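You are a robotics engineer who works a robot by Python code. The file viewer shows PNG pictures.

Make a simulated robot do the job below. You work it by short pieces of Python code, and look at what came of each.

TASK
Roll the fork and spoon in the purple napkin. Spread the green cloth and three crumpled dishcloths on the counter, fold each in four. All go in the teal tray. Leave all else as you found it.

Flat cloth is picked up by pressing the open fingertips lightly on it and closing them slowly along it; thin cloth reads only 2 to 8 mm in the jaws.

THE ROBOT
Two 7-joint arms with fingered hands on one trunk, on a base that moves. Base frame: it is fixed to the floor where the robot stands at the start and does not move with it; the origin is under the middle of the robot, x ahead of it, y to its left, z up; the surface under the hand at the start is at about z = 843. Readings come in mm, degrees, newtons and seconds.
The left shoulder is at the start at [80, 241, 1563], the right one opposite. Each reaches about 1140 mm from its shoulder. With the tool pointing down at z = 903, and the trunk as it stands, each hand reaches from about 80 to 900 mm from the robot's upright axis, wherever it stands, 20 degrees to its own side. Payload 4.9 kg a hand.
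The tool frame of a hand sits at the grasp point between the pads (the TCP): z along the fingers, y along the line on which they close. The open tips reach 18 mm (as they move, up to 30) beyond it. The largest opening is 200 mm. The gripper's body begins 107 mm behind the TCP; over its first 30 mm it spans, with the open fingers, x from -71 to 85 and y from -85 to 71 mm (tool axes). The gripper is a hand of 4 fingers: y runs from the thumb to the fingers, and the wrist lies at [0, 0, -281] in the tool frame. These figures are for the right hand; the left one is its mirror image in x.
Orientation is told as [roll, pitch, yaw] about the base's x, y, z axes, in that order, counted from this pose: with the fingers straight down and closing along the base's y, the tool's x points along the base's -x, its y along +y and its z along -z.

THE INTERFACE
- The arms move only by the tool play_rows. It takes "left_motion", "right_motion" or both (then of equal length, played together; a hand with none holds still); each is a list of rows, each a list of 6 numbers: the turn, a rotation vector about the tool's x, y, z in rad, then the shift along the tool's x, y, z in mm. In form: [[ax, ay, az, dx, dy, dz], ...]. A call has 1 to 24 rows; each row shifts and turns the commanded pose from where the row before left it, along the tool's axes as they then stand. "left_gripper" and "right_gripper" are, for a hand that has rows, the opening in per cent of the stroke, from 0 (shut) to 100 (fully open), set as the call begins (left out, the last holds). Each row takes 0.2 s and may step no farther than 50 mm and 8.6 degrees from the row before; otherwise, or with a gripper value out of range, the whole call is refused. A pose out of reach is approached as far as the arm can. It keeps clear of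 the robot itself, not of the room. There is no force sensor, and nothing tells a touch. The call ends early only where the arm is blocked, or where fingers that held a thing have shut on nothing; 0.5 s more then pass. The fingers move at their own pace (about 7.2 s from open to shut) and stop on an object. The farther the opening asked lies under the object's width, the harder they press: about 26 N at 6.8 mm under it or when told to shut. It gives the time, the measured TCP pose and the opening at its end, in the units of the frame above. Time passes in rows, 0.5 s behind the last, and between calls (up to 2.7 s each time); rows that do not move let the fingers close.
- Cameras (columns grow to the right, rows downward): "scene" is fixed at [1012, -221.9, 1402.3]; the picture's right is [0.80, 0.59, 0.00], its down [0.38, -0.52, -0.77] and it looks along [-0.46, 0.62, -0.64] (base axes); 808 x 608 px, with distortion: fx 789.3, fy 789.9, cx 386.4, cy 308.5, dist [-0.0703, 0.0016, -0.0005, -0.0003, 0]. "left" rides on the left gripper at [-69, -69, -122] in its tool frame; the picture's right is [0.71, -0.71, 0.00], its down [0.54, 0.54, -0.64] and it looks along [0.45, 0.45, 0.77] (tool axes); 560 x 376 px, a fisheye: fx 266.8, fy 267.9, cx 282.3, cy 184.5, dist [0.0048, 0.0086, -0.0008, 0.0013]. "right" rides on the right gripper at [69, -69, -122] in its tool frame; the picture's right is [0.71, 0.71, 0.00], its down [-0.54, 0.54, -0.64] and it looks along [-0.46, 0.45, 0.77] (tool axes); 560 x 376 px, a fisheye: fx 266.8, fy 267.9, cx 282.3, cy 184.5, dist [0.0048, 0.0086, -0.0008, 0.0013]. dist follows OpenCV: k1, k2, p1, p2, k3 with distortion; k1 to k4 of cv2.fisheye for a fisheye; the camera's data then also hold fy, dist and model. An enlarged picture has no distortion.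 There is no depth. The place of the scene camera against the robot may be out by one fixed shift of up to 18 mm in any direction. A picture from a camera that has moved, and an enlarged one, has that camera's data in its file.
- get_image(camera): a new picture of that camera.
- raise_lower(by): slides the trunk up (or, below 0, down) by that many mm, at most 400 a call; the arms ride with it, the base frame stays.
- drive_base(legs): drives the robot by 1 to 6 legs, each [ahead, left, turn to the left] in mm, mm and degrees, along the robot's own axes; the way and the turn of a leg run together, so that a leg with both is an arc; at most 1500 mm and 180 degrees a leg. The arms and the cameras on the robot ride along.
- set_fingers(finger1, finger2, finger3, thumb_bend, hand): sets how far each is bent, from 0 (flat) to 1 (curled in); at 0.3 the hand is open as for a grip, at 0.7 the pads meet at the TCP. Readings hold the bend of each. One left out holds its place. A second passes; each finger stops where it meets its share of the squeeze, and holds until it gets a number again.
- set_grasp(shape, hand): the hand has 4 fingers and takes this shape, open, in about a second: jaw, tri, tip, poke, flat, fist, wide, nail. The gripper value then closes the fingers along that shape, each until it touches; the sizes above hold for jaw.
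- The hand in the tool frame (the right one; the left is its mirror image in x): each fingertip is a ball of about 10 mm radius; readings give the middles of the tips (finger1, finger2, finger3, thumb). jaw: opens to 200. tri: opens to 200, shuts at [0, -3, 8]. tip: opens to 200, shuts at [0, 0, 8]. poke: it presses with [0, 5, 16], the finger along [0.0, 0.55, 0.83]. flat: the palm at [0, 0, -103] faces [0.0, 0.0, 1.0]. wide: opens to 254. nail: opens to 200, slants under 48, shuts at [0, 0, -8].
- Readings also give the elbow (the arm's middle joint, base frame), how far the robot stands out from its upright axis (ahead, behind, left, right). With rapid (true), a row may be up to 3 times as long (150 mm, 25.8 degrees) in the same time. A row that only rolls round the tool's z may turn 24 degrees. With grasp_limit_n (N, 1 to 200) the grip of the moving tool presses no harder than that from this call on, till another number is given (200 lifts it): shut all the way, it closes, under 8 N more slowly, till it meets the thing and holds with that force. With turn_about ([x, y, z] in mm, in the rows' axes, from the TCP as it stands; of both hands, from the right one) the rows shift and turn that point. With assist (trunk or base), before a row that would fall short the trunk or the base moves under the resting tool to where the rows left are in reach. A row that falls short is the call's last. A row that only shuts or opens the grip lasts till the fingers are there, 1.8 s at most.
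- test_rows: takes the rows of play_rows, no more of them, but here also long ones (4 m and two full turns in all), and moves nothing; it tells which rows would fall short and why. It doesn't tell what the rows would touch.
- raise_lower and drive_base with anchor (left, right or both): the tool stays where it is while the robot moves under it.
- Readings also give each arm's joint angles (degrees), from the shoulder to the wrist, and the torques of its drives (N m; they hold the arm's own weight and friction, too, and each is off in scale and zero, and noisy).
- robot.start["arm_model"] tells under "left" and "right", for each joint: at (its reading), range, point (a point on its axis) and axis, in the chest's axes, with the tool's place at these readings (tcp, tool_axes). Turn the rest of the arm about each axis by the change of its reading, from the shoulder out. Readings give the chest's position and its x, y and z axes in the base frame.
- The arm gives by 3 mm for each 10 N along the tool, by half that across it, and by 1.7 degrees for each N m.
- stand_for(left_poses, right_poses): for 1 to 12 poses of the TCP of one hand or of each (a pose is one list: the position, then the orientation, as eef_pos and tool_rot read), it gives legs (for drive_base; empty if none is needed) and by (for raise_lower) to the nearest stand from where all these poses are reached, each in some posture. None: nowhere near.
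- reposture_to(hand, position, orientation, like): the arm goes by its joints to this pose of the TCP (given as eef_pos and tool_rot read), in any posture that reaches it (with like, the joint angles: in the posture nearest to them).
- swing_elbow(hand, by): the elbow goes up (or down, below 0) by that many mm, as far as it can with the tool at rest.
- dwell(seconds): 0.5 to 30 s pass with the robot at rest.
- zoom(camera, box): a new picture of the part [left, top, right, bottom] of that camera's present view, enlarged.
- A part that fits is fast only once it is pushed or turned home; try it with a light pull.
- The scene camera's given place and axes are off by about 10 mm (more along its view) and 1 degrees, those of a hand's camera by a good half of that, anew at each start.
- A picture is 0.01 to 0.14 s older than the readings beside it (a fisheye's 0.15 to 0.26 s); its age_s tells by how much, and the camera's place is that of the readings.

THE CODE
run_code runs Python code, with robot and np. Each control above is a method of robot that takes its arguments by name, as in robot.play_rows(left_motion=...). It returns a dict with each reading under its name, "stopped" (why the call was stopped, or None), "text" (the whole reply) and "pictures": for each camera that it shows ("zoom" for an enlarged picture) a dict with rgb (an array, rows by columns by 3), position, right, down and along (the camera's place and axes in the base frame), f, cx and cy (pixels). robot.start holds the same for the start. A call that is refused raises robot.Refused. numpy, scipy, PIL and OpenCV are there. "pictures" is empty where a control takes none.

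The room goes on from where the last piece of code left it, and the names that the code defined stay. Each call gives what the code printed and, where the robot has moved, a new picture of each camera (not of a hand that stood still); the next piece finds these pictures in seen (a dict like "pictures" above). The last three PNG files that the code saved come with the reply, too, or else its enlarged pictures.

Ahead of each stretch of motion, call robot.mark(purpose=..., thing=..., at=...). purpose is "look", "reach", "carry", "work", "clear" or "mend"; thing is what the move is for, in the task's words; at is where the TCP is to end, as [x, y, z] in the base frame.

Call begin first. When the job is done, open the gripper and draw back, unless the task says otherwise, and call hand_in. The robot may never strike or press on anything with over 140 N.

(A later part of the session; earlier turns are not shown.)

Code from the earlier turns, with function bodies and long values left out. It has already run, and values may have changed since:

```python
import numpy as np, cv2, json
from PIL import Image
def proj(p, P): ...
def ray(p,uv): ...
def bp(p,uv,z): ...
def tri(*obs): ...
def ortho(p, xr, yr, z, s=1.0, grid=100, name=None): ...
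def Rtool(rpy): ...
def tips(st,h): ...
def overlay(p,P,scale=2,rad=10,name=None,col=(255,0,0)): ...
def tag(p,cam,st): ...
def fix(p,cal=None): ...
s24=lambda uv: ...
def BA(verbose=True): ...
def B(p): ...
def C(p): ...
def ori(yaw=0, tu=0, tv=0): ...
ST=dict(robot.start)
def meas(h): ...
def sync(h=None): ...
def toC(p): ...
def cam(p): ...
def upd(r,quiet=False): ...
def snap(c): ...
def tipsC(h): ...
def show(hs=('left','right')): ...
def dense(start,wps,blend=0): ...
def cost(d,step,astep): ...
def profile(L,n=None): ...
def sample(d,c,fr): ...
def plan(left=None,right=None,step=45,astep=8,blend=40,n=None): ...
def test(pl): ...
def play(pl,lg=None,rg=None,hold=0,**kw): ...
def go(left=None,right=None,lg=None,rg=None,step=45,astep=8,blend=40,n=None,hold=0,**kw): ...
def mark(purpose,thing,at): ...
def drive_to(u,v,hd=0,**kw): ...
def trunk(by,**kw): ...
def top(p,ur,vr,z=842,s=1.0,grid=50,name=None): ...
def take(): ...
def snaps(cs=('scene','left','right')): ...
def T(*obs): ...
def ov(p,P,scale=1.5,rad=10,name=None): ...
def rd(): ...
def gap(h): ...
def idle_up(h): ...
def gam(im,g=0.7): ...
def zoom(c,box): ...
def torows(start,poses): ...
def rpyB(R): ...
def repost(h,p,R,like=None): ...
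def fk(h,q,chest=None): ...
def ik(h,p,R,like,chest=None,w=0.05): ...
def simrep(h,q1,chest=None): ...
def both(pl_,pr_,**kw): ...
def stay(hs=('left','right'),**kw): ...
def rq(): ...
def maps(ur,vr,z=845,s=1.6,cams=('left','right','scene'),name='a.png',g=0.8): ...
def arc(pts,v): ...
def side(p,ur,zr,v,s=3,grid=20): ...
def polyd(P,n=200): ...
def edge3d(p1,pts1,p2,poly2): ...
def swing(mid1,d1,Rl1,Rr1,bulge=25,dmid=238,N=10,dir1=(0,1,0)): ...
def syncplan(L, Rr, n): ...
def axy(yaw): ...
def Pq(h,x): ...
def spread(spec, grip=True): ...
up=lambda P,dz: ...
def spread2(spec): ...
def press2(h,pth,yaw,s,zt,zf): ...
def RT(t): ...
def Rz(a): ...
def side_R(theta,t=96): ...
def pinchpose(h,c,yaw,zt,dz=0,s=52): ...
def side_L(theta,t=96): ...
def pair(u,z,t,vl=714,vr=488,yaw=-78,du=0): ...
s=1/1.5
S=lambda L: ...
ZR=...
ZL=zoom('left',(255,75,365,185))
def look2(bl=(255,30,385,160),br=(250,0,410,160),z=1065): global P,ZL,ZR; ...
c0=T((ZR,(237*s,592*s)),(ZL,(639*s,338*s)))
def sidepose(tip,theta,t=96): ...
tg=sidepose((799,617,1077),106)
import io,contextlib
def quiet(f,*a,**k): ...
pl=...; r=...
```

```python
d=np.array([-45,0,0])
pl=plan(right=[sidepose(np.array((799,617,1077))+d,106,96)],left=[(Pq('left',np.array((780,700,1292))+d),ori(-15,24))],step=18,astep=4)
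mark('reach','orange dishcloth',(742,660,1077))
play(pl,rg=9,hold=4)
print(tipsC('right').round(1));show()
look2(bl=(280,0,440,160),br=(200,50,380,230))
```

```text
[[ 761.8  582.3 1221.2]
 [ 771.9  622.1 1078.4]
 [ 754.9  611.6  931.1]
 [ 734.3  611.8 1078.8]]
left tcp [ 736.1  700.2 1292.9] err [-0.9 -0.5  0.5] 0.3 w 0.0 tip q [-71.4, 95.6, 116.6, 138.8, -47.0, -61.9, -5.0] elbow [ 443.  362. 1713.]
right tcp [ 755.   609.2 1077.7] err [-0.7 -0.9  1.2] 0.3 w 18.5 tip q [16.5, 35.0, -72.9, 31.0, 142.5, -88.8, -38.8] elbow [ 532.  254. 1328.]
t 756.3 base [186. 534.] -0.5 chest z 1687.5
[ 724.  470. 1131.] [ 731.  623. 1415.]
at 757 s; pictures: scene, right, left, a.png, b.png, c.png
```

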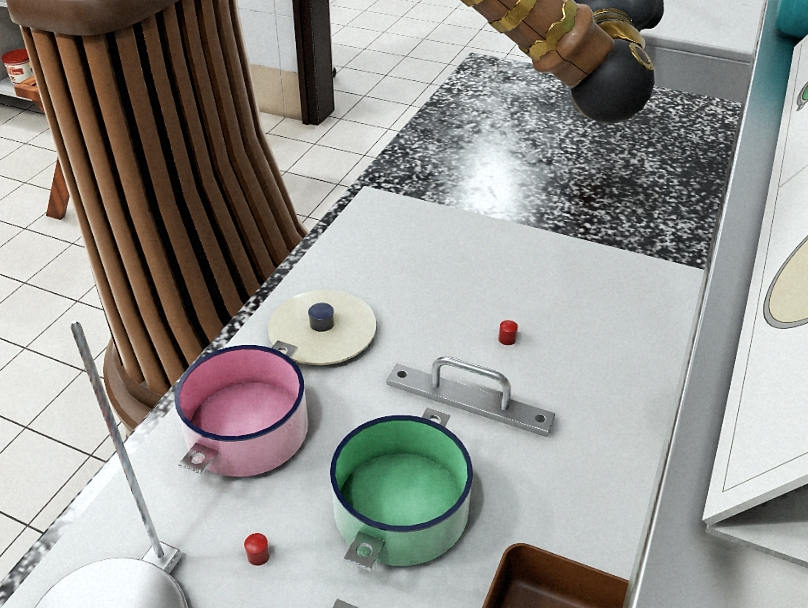

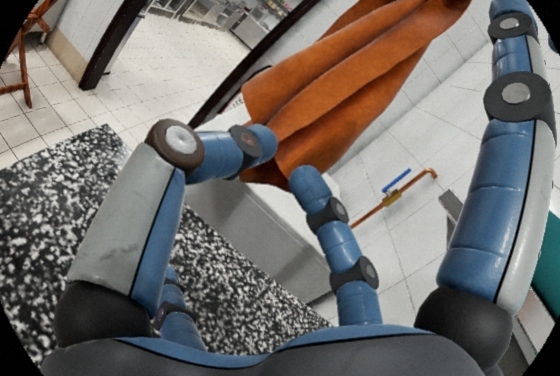

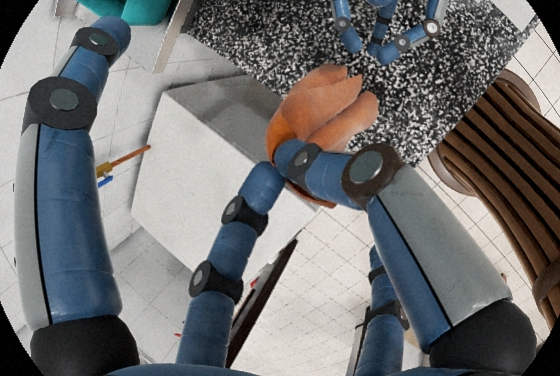

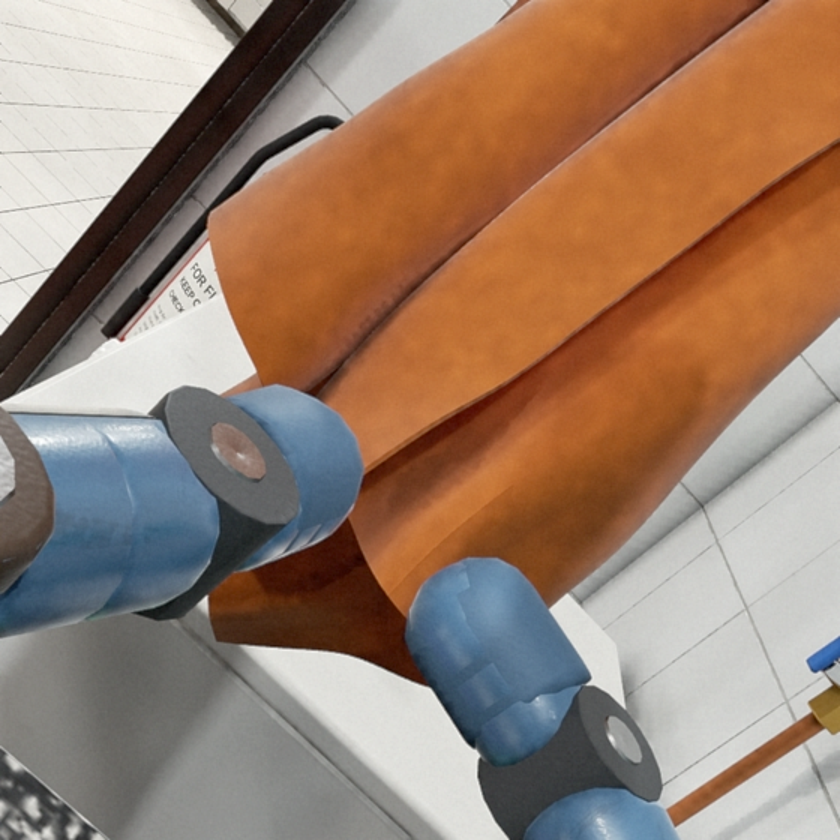

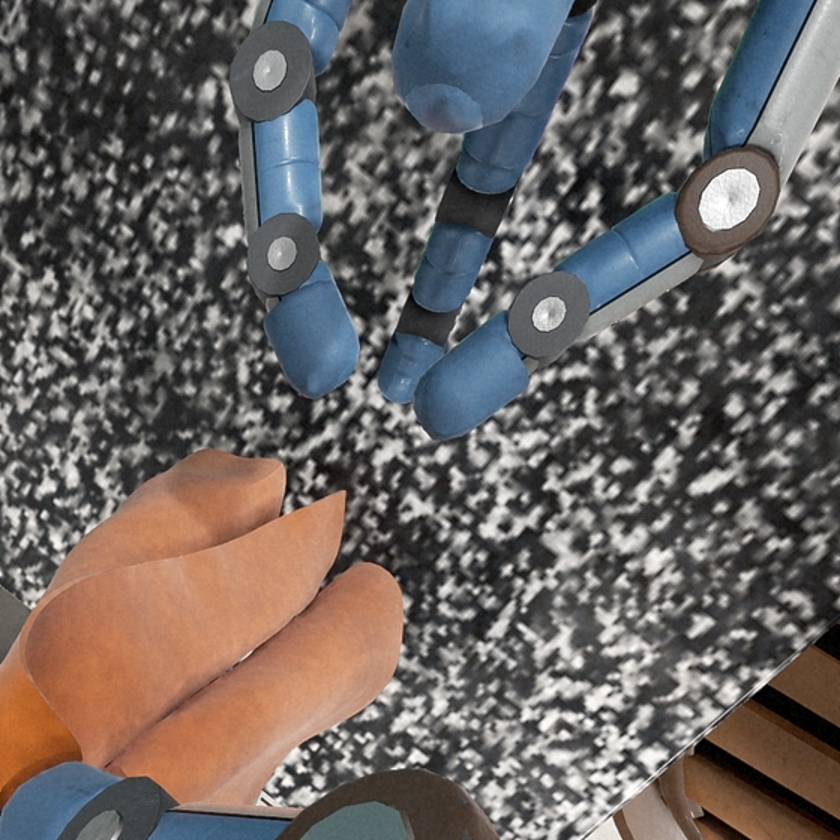

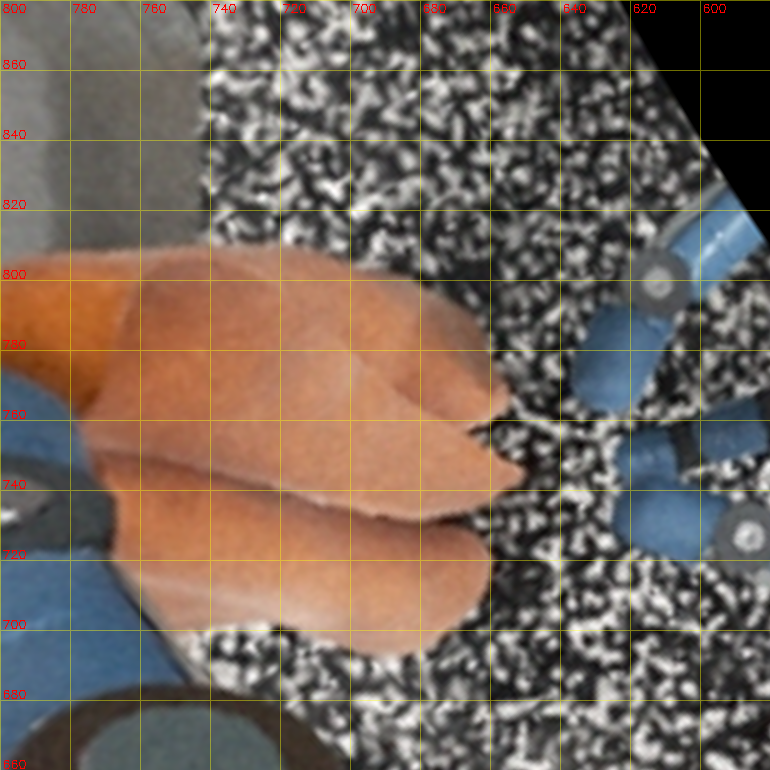

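```python
go(right=[sidepose((742,665,1077),106,96)],rg=6.5,step=10,hold=2)
print(tipsC('right').round(1))
look2(bl=(310,30,410,130),br=(230,90,340,200),z=1072)
```

```text
[[ 750.7  629.1 1222.4]
 [ 756.6  669.2 1079.2]
 [ 743.5  659.8  931.5]
 [ 725.8  660.8 1079.9]]
[ 713.  518. 1132.] [ 731.  623. 1415.]
at 760 s; pictures: scene, right, a.png, b.png, c.png
```

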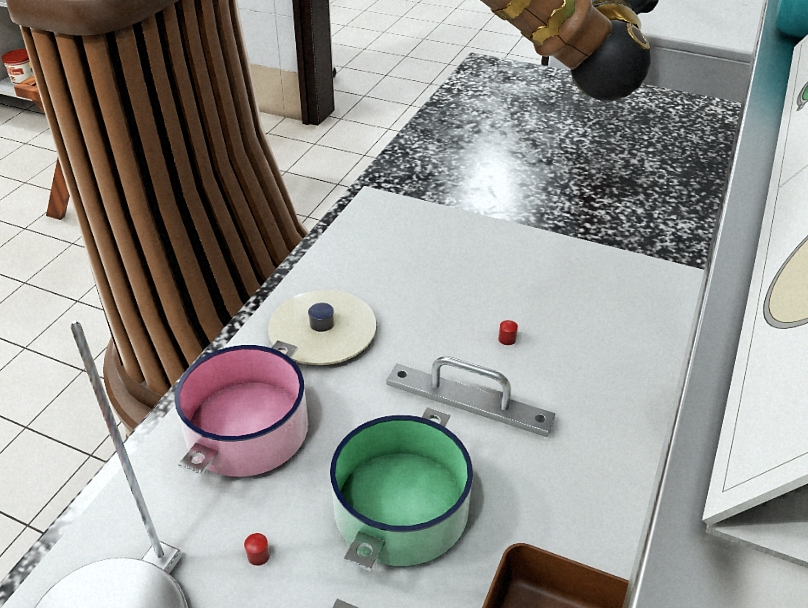

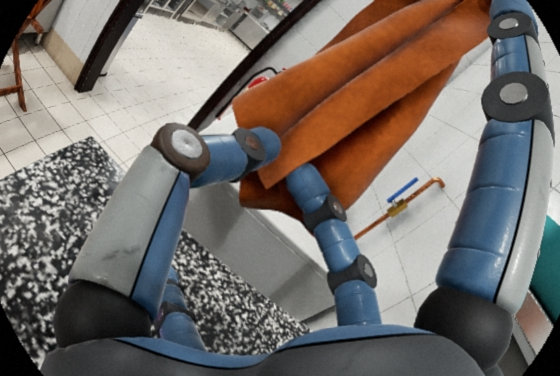

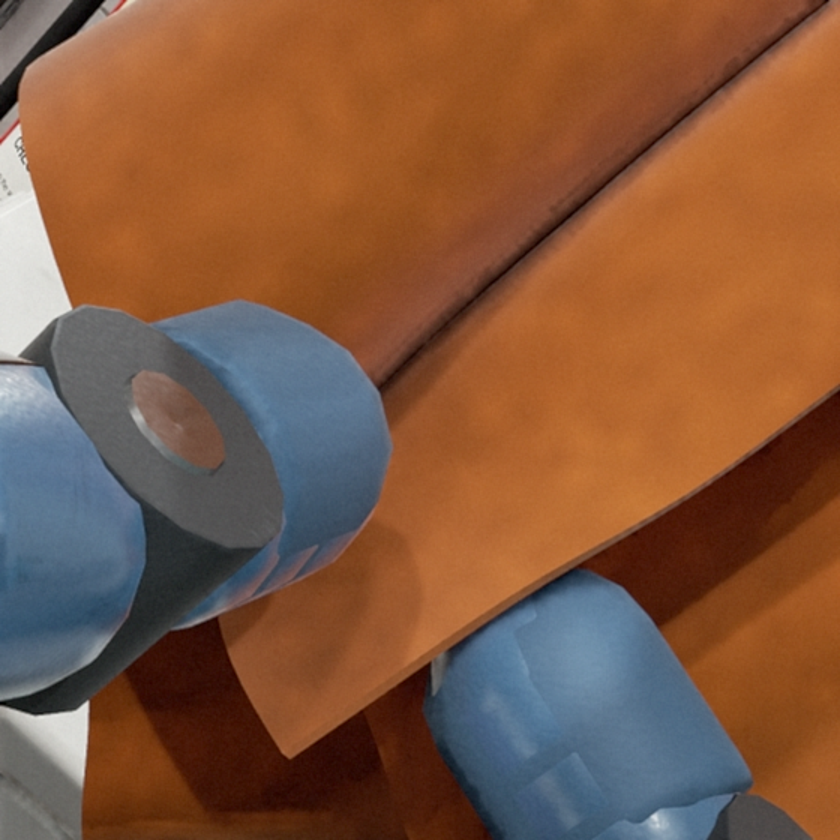

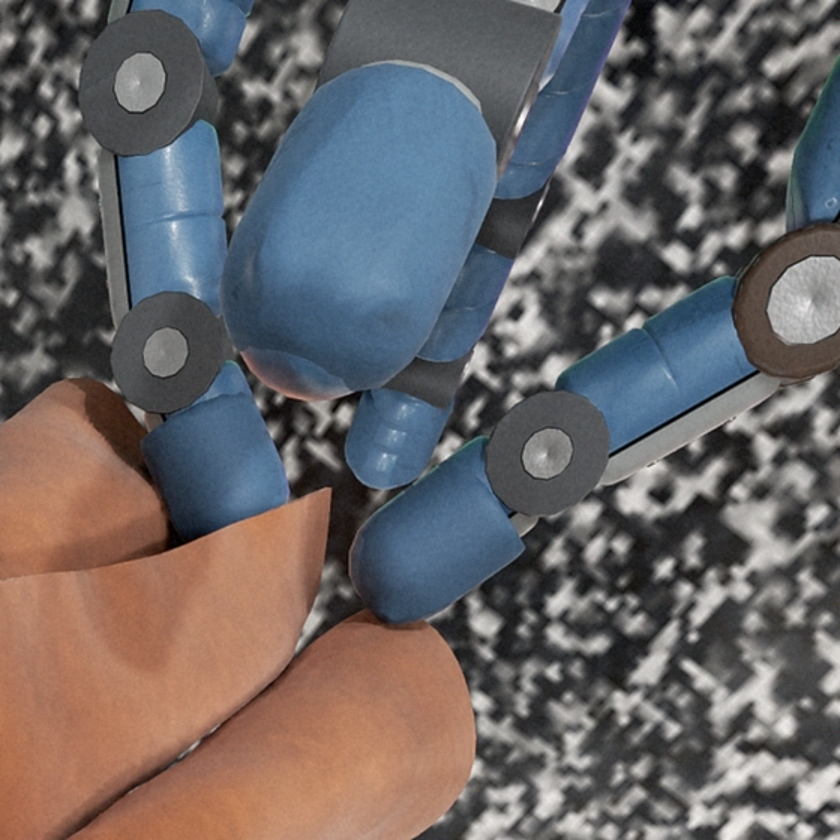

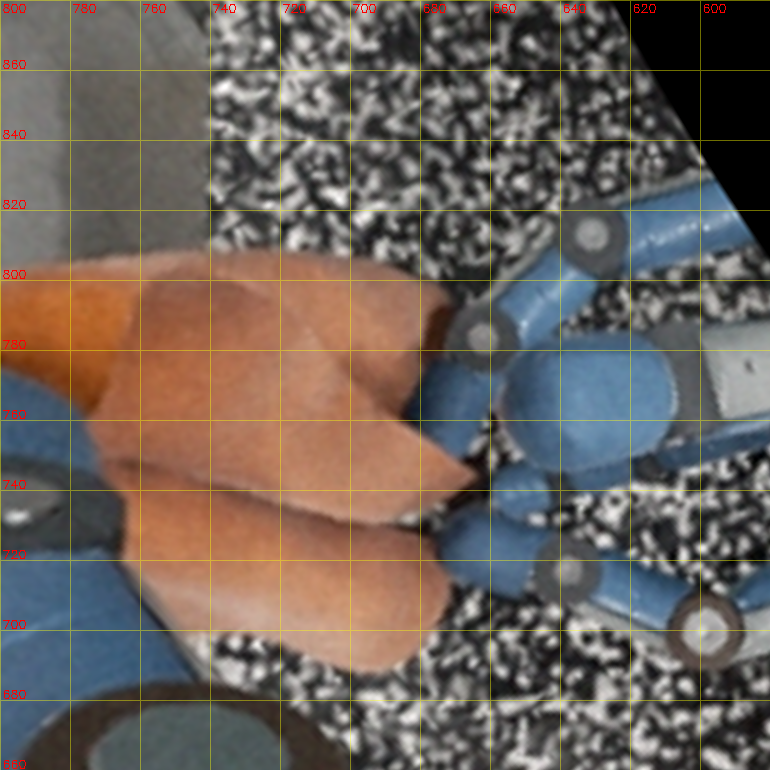

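```python
go(right=[sidepose((745,684,1077),108,96)],step=7,hold=2)
print(tipsC('right').round(1))
look2(bl=(300,45,400,145),br=(230,90,340,200),z=1072)
```

```text
[[ 755.8  649.3 1221.2]
 [ 760.2  689.1 1078.5]
 [ 747.2  679.3  930.8]
 [ 729.8  679.5 1079.2]]
[ 722.  536. 1131.] [ 731.  623. 1415.]
at 762 s; pictures: scene, right, a.png, b.png, c.png
```

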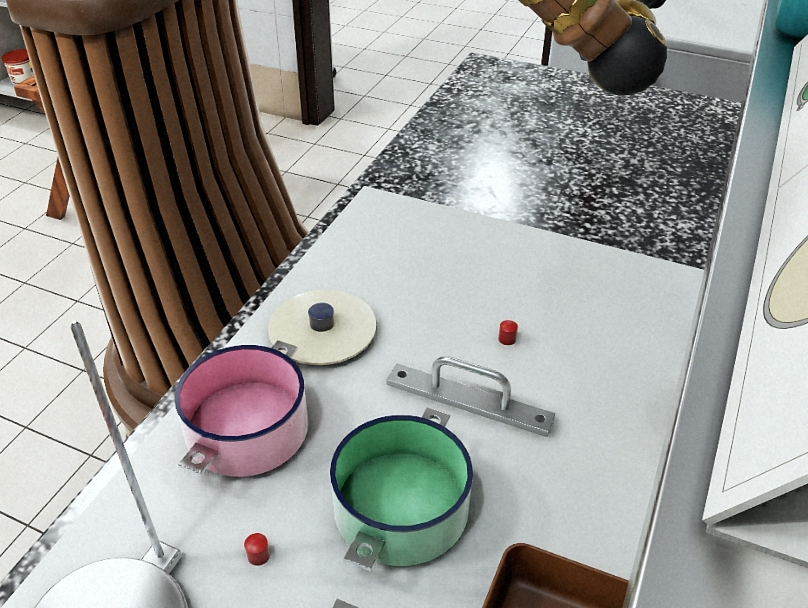

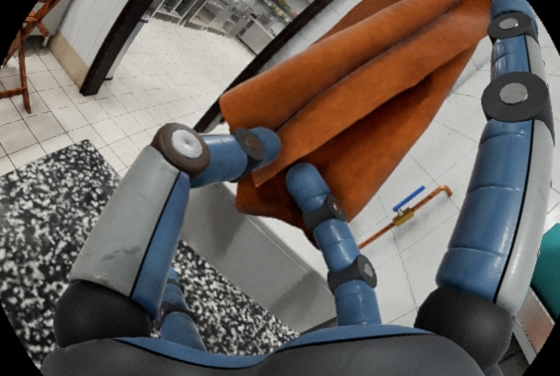

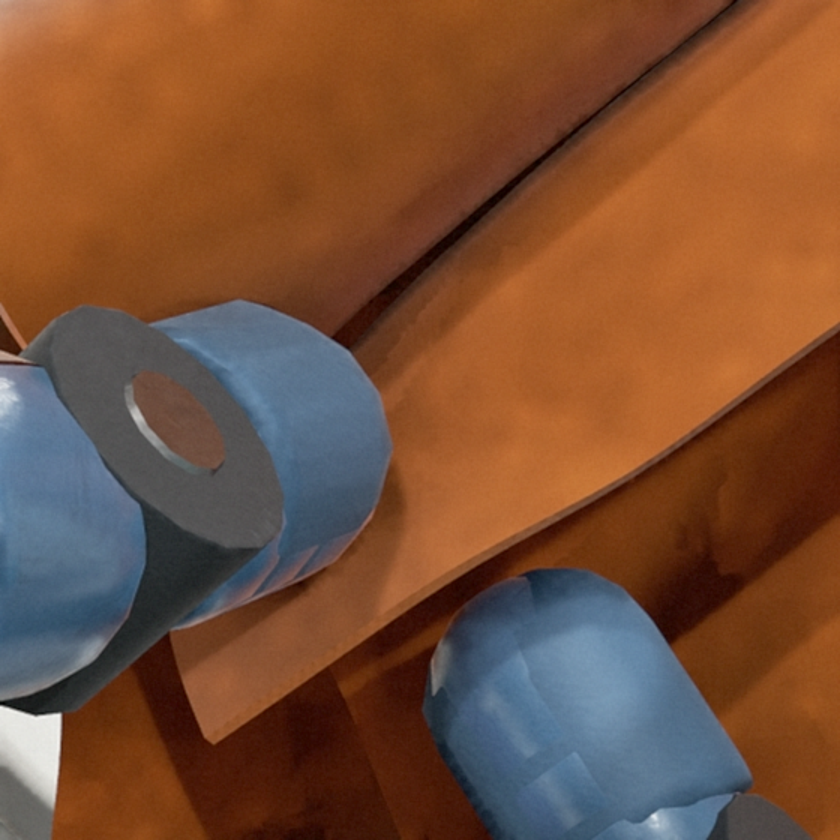

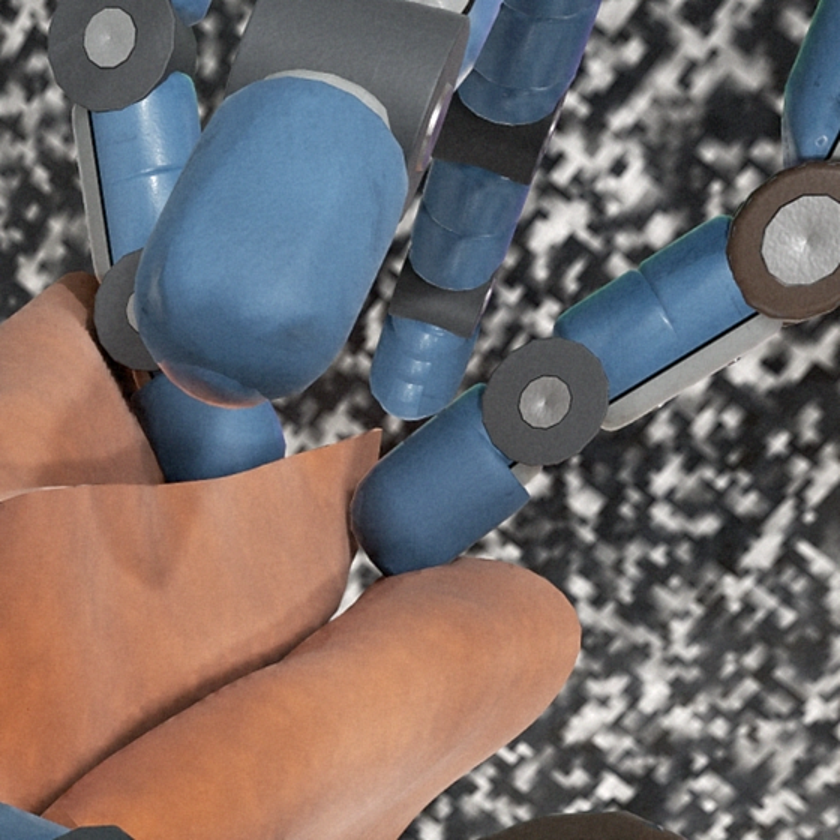

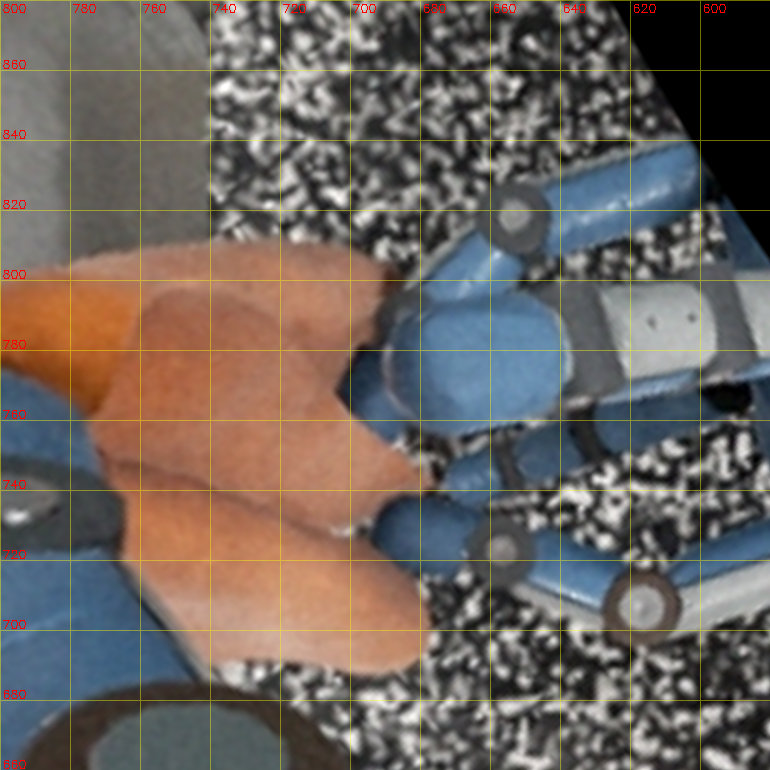

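```python
go(right=[sidepose((743.5,689,1077),108,96)],step=5,hold=0)
stay(('right',),rg=0,grasp_limit_n=12)
print(gap('right'),gap('left'));print(tipsC('right').round(1))
look2(bl=(300,45,400,145),br=(230,90,340,200),z=1072)
```

```text
17.4 19.6
[[ 749.9  667.3 1207.6]
 [ 748.   693.2 1078.2]
 [ 742.7  693.4  947.3]
 [ 731.2  688.8 1078.8]]
[ 720.  540. 1131.] [ 731.  623. 1415.]
at 766 s; pictures: scene, right, a.png, b.png, c.png
```

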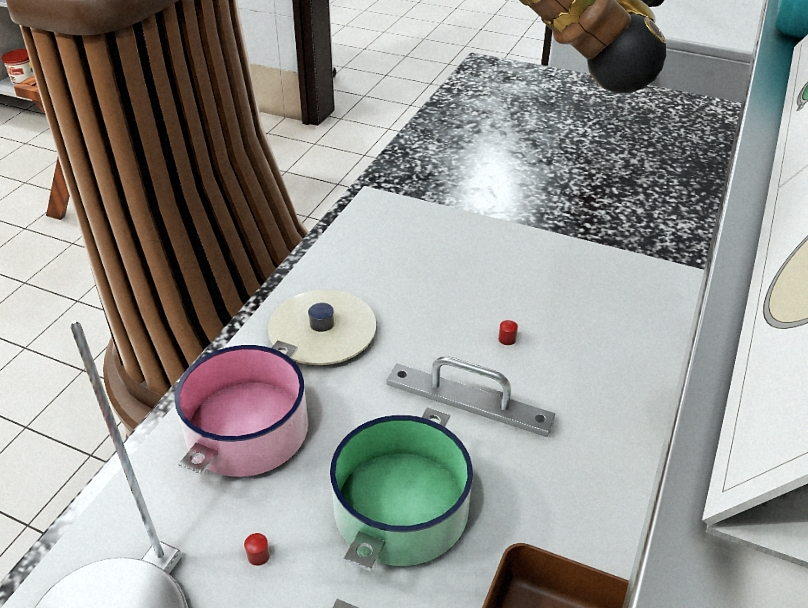

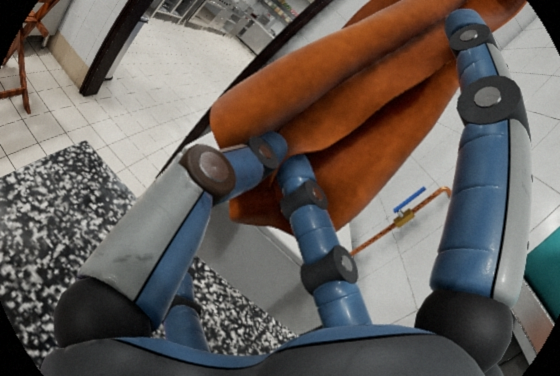

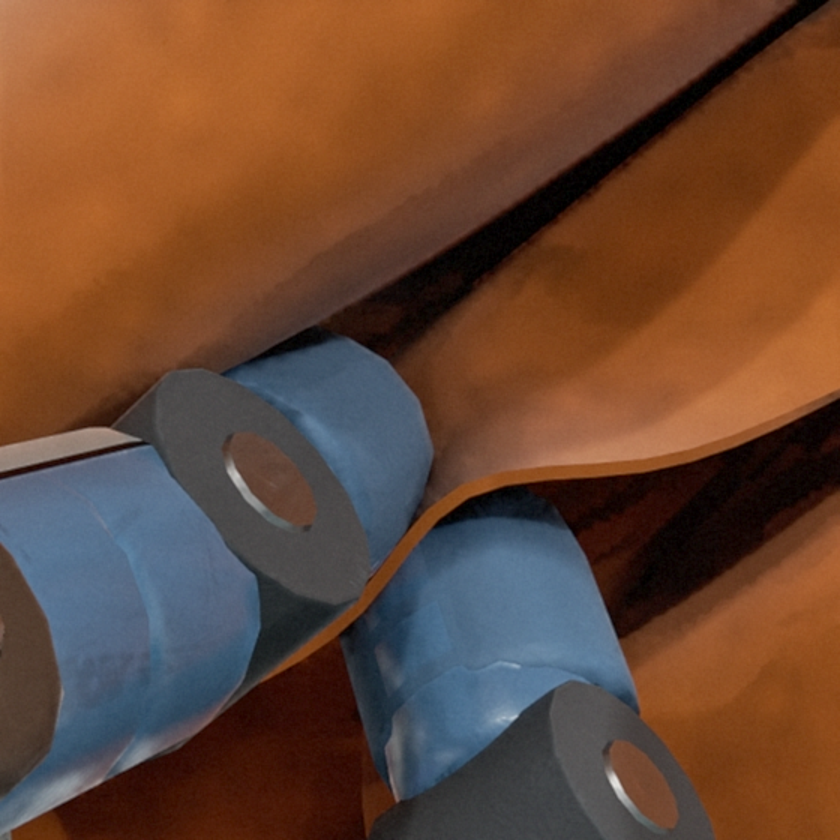

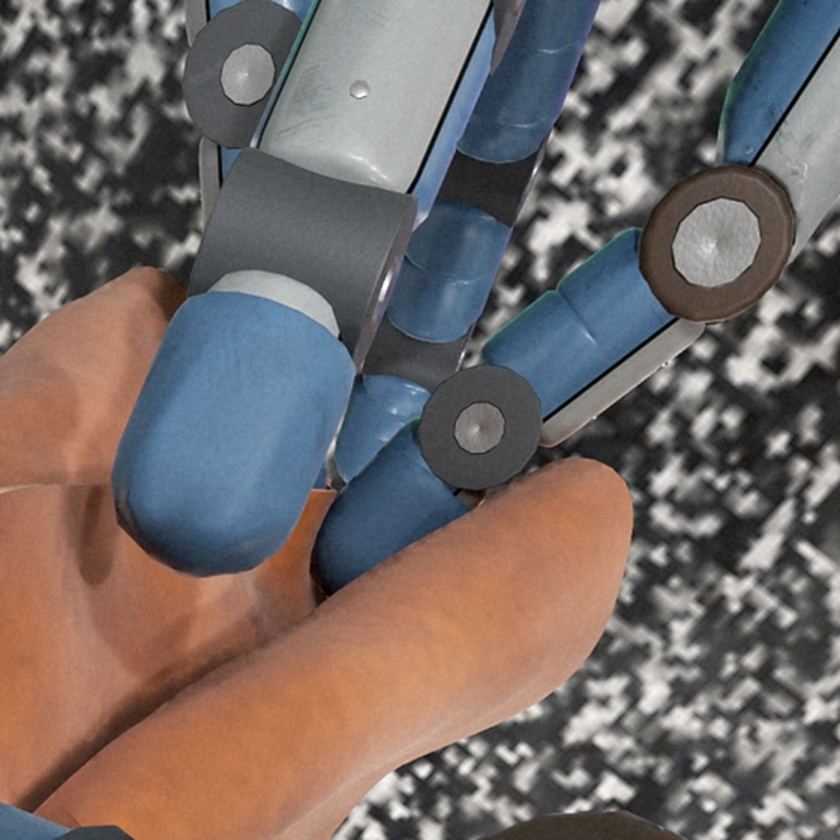

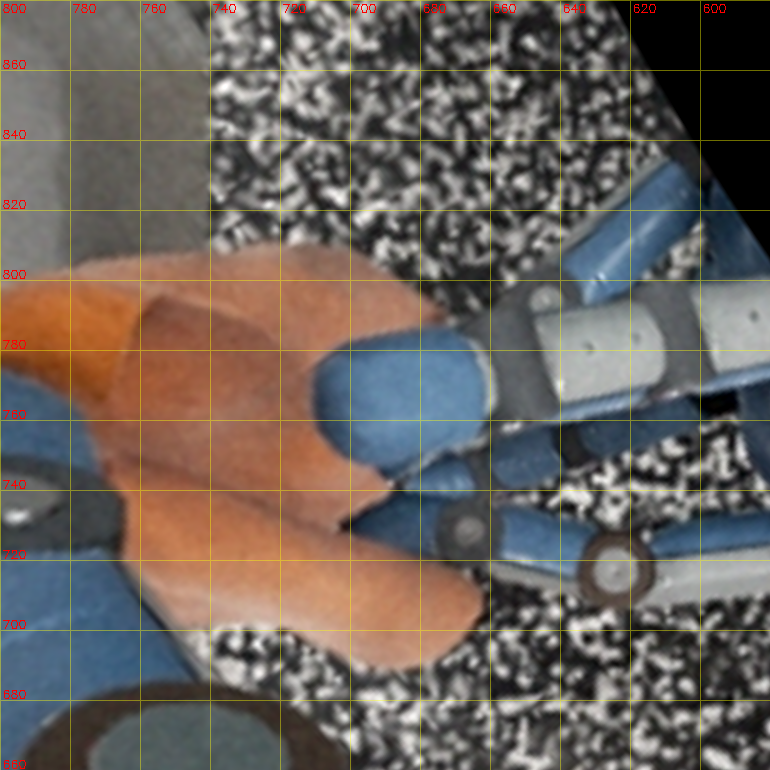

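```python
def fingerpts(h,pose):
    p,R=pose;pts=[]
    for sx in(1,-1):
        for a,b in(((sx*58,0,-125),(sx*105,0,-50)),((sx*105,0,-50),(sx*113,0,6))):
            pts+= [np.array(a)+(np.array(b)-np.array(a))*f for f in np.linspace(0,1,8)]
        for a,b in(((0,sx*58,-125),(0,sx*58,-45)),((0,sx*58,-45),(0,sx*10,8))):
            pts+= [np.array(a)+(np.array(b)-np.array(a))*f for f in np.linspace(0,1,8)]
    pts.append(np.array((69 if h=='right' else -69,-69,-122)))
    return p+np.array(pts)@R.T
def clear2(pl):
    out=[]
    for a,b in zip(pl['left'],pl['right']):
        A=fingerpts('left',a);B_=fingerpts('right',b);out.append(np.linalg.norm(A[:,None]-B_[None],axis=2).min())
    return np.round(out)
L,Rr=swing((620,610,1120),212,ori(-77,24),ori(-77,24),bulge=25,dmid=208)
pl=syncplan(L,Rr,24)
print(clear2(pl));r=test(pl)
```

```text
[95. 94. 94. 93. 92. 92. 92. 92. 92. 93. 92. 92. 92. 92. 91. 92. 88. 82.
 75. 68. 62. 57. 52. 48.]
every row is in reach
left fingertips at the last pose, as now bent (base frame): [[497.0, 729.0, 1132.0], [459.0, 836.0, 1122.0], [402.0, 938.0, 1110.0], [443.0, 829.0, 1116.0]]
right fingertips at the last pose, as now bent (base frame): [[448.0, 730.0, 1111.0], [503.0, 630.0, 1120.0], [543.0, 520.0, 1133.0], [490.0, 622.0, 1114.0]]
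at 766 s; pictures: scene
```

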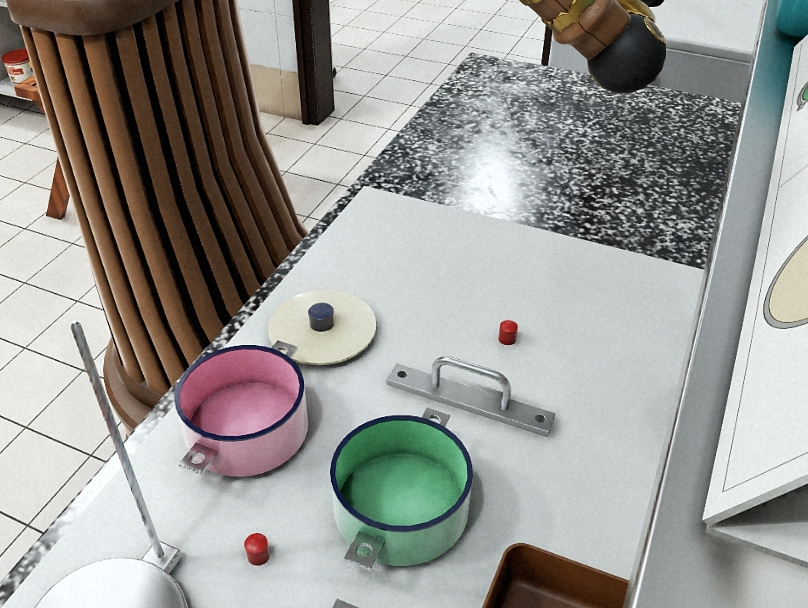

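```python
mark('work','orange dishcloth',(620,716,1128))
play(pl,hold=0)
show();print(gap('left'),gap('right'))
P=snaps()
Image.fromarray(np.hstack([gam(P['left']['rgb'],0.9),gam(P['right']['rgb'],0.9)])).save('b.png')
z=zoom('scene',(380,0,660,200));Image.fromarray(gam(z['rgb'],0.8)).save('c.png')
```

```text
left tcp [ 616.   716.1 1126.7] err [-0.7  0.1 -0.6] 0.4 w 0.0 tip q [-93.1, 64.9, 137.8, 138.1, -15.5, -70.9, -51.9] elbow [ 272.  381. 1470.]
right tcp [ 616.2  503.5 1127.7] err [-0.6 -0.5  0.4] 0.2 w 0.0 tip q [61.4, 33.1, -126.7, 130.2, 3.2, -100.9, 59.9] elbow [ 401.  111. 1300.]
t 772.1 base [186. 534.] -0.5 chest z 1687.7
18.2 16.4
at 773 s; pictures: scene, right, left, b.png, c.png
```

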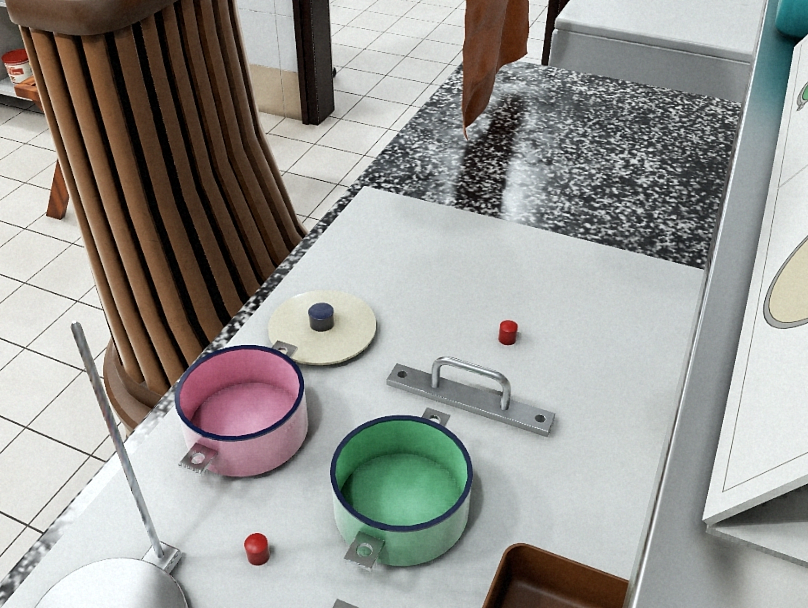

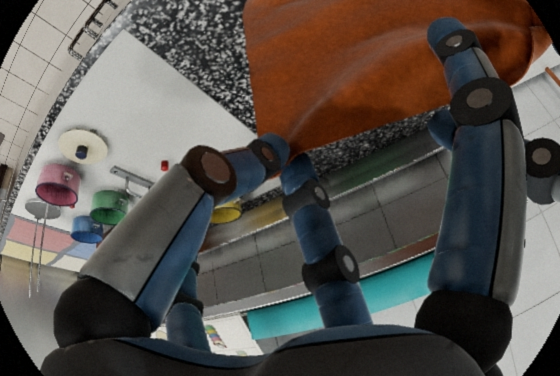

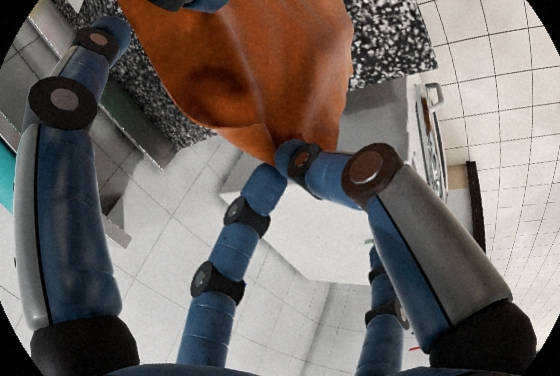

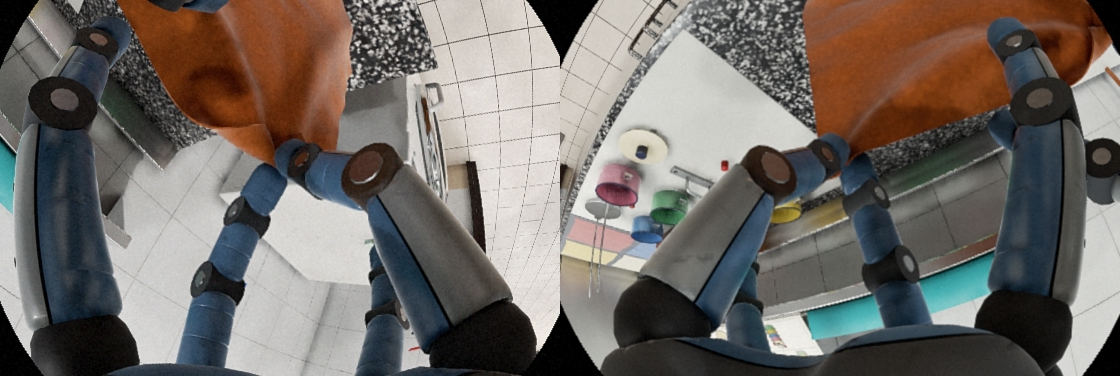

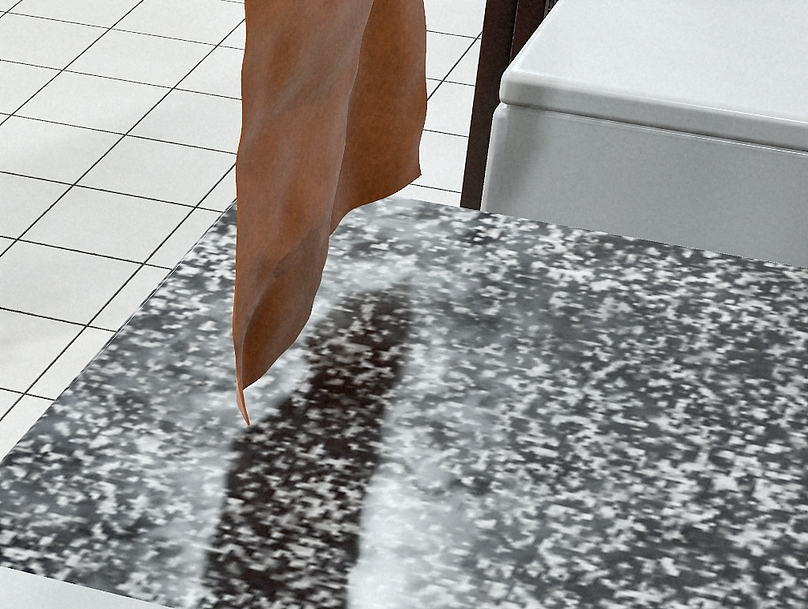

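```python
def pair(u,z,t,vl=718,vr=502,yaw=-77,du=0):
    R=ori(yaw,t,0)
    return (Pq('left',(u+du/2,vl,z)),R),(Pq('right',(u-du/2,vr,z)),R)
W=[pair(540,1125,25),pair(506,1070,24),pair(600,1010,18),pair(700,945,10),pair(785,893,2),pair(822,873,-5)]
pl=plan(left=[w[0] for w in W],right=[w[1] for w in W],step=26,blend=25)
r=test(pl);print(len(pl['left']))
```

```text
left hand would fall short: row 3, 4, 5, 6 (row 3: the arm would meet the robot's body; short by 4.0 mm and 0.0 degrees; another posture of the arm reaches the last pose; with assist the robot looks for a place from which the rows are in reach)
left fingertips at the last pose, as now bent (base frame): [[699.0, 776.0, 865.0], [658.0, 885.0, 864.0], [600.0, 984.0, 870.0], [641.0, 876.0, 866.0]]
right fingertips at the last pose, as now bent (base frame): [[644.0, 773.0, 870.0], [699.0, 673.0, 863.0], [744.0, 563.0, 867.0], [686.0, 664.0, 866.0]]
21
at 773 s; pictures: scene
```

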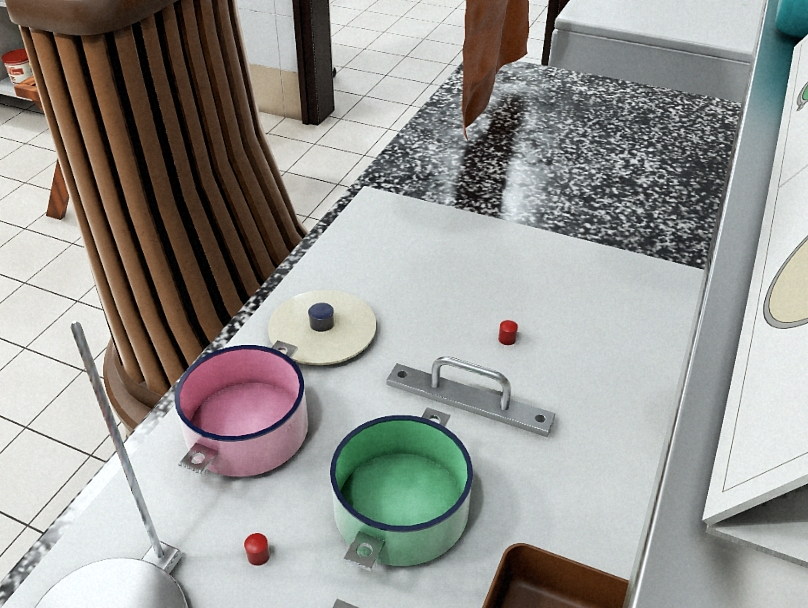

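```python
def pair2(u,z,tl,tr,vl=718,vr=502,yaw=-77):
    return (Pq('left',(u,vl,z)),ori(yaw,tl,0)),(Pq('right',(u,vr,z)),ori(yaw,tr,0))
for tl in(8,0,-8):
    W=[pair2(545,1125,tl+3,25),pair2(504,1072,tl,24),pair2(600,1010,tl,18),pair2(700,945,min(tl,6),10),pair2(785,893,0,2),pair2(822,873,-5,-5)]
    pl=plan(left=[w[0] for w in W],right=[w[1] for w in W],step=26,blend=25)
    r=quiet(test,pl);print(tl,len(pl['left']),r['text'].split('\n')[0][:260],clear2(pl).min())
```

```text
8 21 every row is in reach 50.0
0 21 every row is in reach 49.0
-8 22 every row is in reach 39.0
at 773 s; pictures: scene
```

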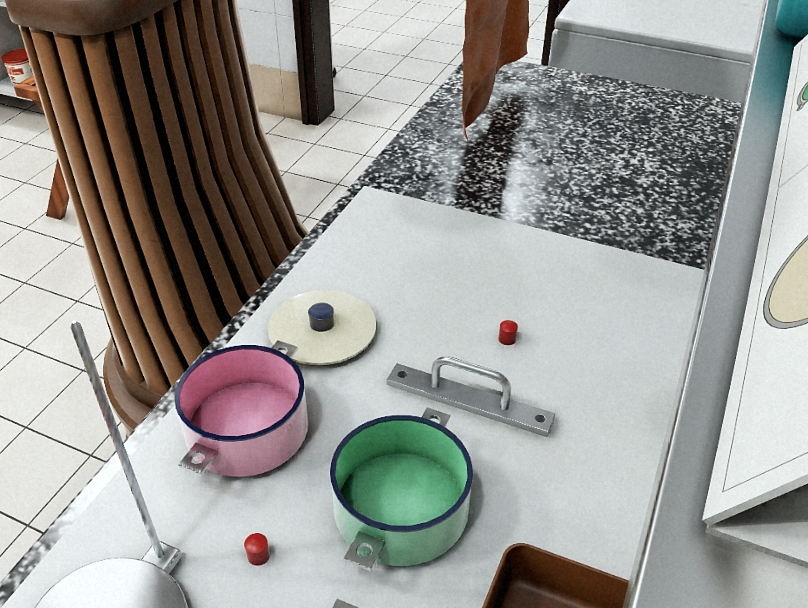

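```python
def armgap():
    out={}
    for h in('left','right'):
        p,R=meas(h);out[h]=(C(ST[h+'_elbow']),p-281*R[:,2],p-130*R[:,2])
    seg=lambda a,b:np.array([a+(b-a)*f for f in np.linspace(0,1,20)])
    A=np.vstack([seg(out['left'][0],out['left'][1])]);B_=np.vstack([seg(out['right'][0],out['right'][1]),seg(out['right'][1],out['right'][2])])
    return round(np.linalg.norm(A[:,None]-B_[None],axis=2).min())
print(armgap())
W=[pair2(545,1122,10,21),pair2(503,1072,7,18),pair2(600,1010,7,14),pair2(700,945,6,9),pair2(785,893,0,2),pair2(822,873,-5,-5)]
pl=plan(left=[w[0] for w in W],right=[w[1] for w in W],step=22,blend=25)
r=test(pl);print(len(pl['left']),[p[0].round() for p in pl['left'][:9]])
if 'short' not in r['text']:
    mark('work','orange dishcloth',W[-1][0][0])
    play(plan(left=[W[0][0]],right=[W[0][1]],step=20))
    show();print(armgap(),gap('left'),gap('right'))
```

```text
126
every row is in reach
left fingertips at the last pose, as now bent (base frame): [[699.0, 776.0, 865.0], [658.0, 885.0, 864.0], [600.0, 985.0, 870.0], [641.0, 876.0, 866.0]]
right fingertips at the last pose, as now bent (base frame): [[644.0, 773.0, 870.0], [699.0, 673.0, 863.0], [744.0, 563.0, 867.0], [686.0, 664.0, 866.0]]
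24 [array([ 606.,  716., 1127.]), array([ 584.,  717., 1125.]), array([ 562.,  718., 1123.]), array([ 542.,  719., 1116.]), array([ 528.,  719., 1099.]), array([ 514.,  719., 1082.]), array([ 518.,  719., 1064.]), array([ 536.,  719., 1052.]), array([ 555.,  719., 1041.])]
left tcp [ 545.9  718.9 1121.2] err [-1.1  0.2 -1.2] 0.1 w 0.0 tip q [-76.0, 79.6, 141.9, 140.2, -29.6, -67.6, -70.0] elbow [ 395.  359. 1575.]
right tcp [ 544.1  502.1 1122.5] err [-0.4 -0.7  0.2] 0.2 w 0.0 tip q [64.0, 33.9, -136.7, 134.6, 1.7, -104.4, 66.0] elbow [ 388.  102. 1300.]
t 775.1 base [186. 534.] -0.5 chest z 1687.6
107 18.2 16.4
at 775 s; pictures: scene, right, left
```

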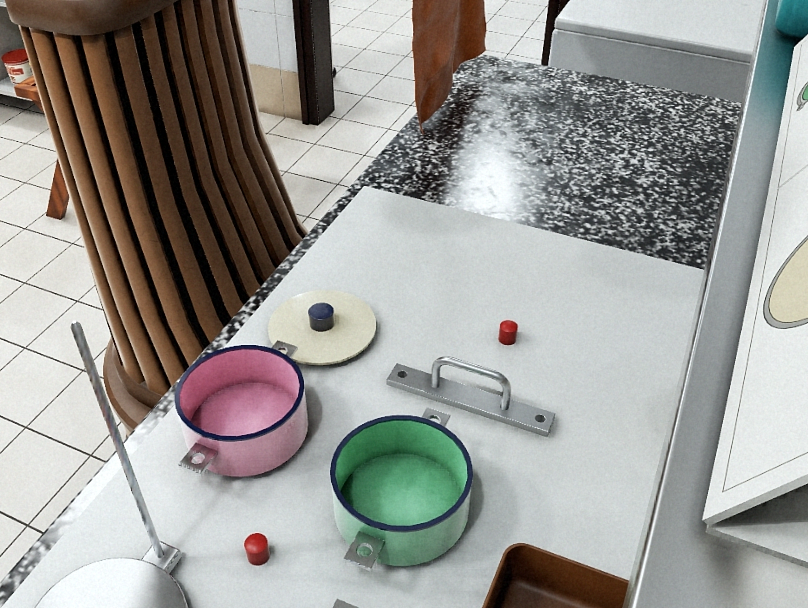

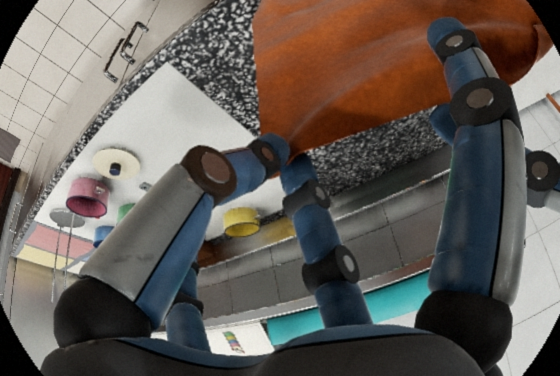

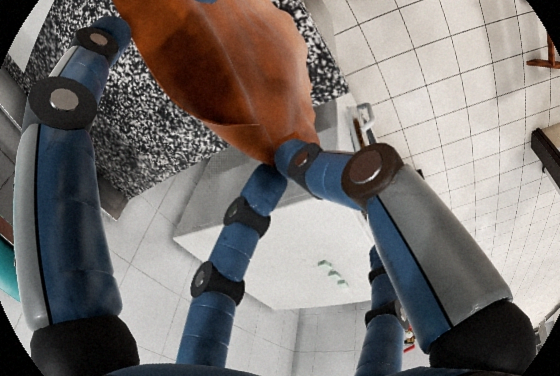

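```python
W=[pair2(492,1112,5,19),pair2(486,1068,4,17),pair2(600,1008,6,13),pair2(700,945,6,9),pair2(785,893,0,2),pair2(822,873,-5,-5)]
pl=plan(left=[w[0] for w in W],right=[w[1] for w in W],step=22,blend=20)
r=test(pl);print(len(pl['left']),clear2(pl).min())
if 'short' not in r['text']:
    play(pl,hold=1)
    show();print(armgap(),gap('left'),gap('right'))
    P=maps((520,880),(440,790),z=843,s=1.6)
    Image.fromarray(np.hstack([gam(P['left']['rgb'],0.8),gam(P['right']['rgb'],0.8)])).save('b.png')
    z=zoom('scene',(400,20,680,220));Image.fromarray(gam(z['rgb'],0.8)).save('c.png')
```

```text
every row is in reach
left fingertips at the last pose, as now bent (base frame): [[699.0, 776.0, 865.0], [658.0, 885.0, 864.0], [600.0, 985.0, 870.0], [641.0, 876.0, 866.0]]
right fingertips at the last pose, as now bent (base frame): [[644.0, 773.0, 870.0], [699.0, 673.0, 863.0], [744.0, 563.0, 867.0], [685.0, 664.0, 866.0]]
23 51.0
left tcp [824.4 719.  873.4] err [0.4 0.3 0. ] 0.4 w 0.0 tip q [-41.2, 55.2, 116.6, 60.3, -69.8, -56.7, -20.5] elbow [ 559.  565. 1418.]
right tcp [822.3 501.8 875.2] err [ 0.8 -1.   1.9] 0.4 w 0.0 tip q [13.3, 40.1, -81.8, 52.1, 47.3, -69.6, 30.7] elbow [ 559.  263. 1350.]
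t 782.1 base [186. 534.] -0.5 chest z 1687.8
201 18.2 15.4
at 782 s; pictures: scene, right, left, a.png, b.png, c.png
```

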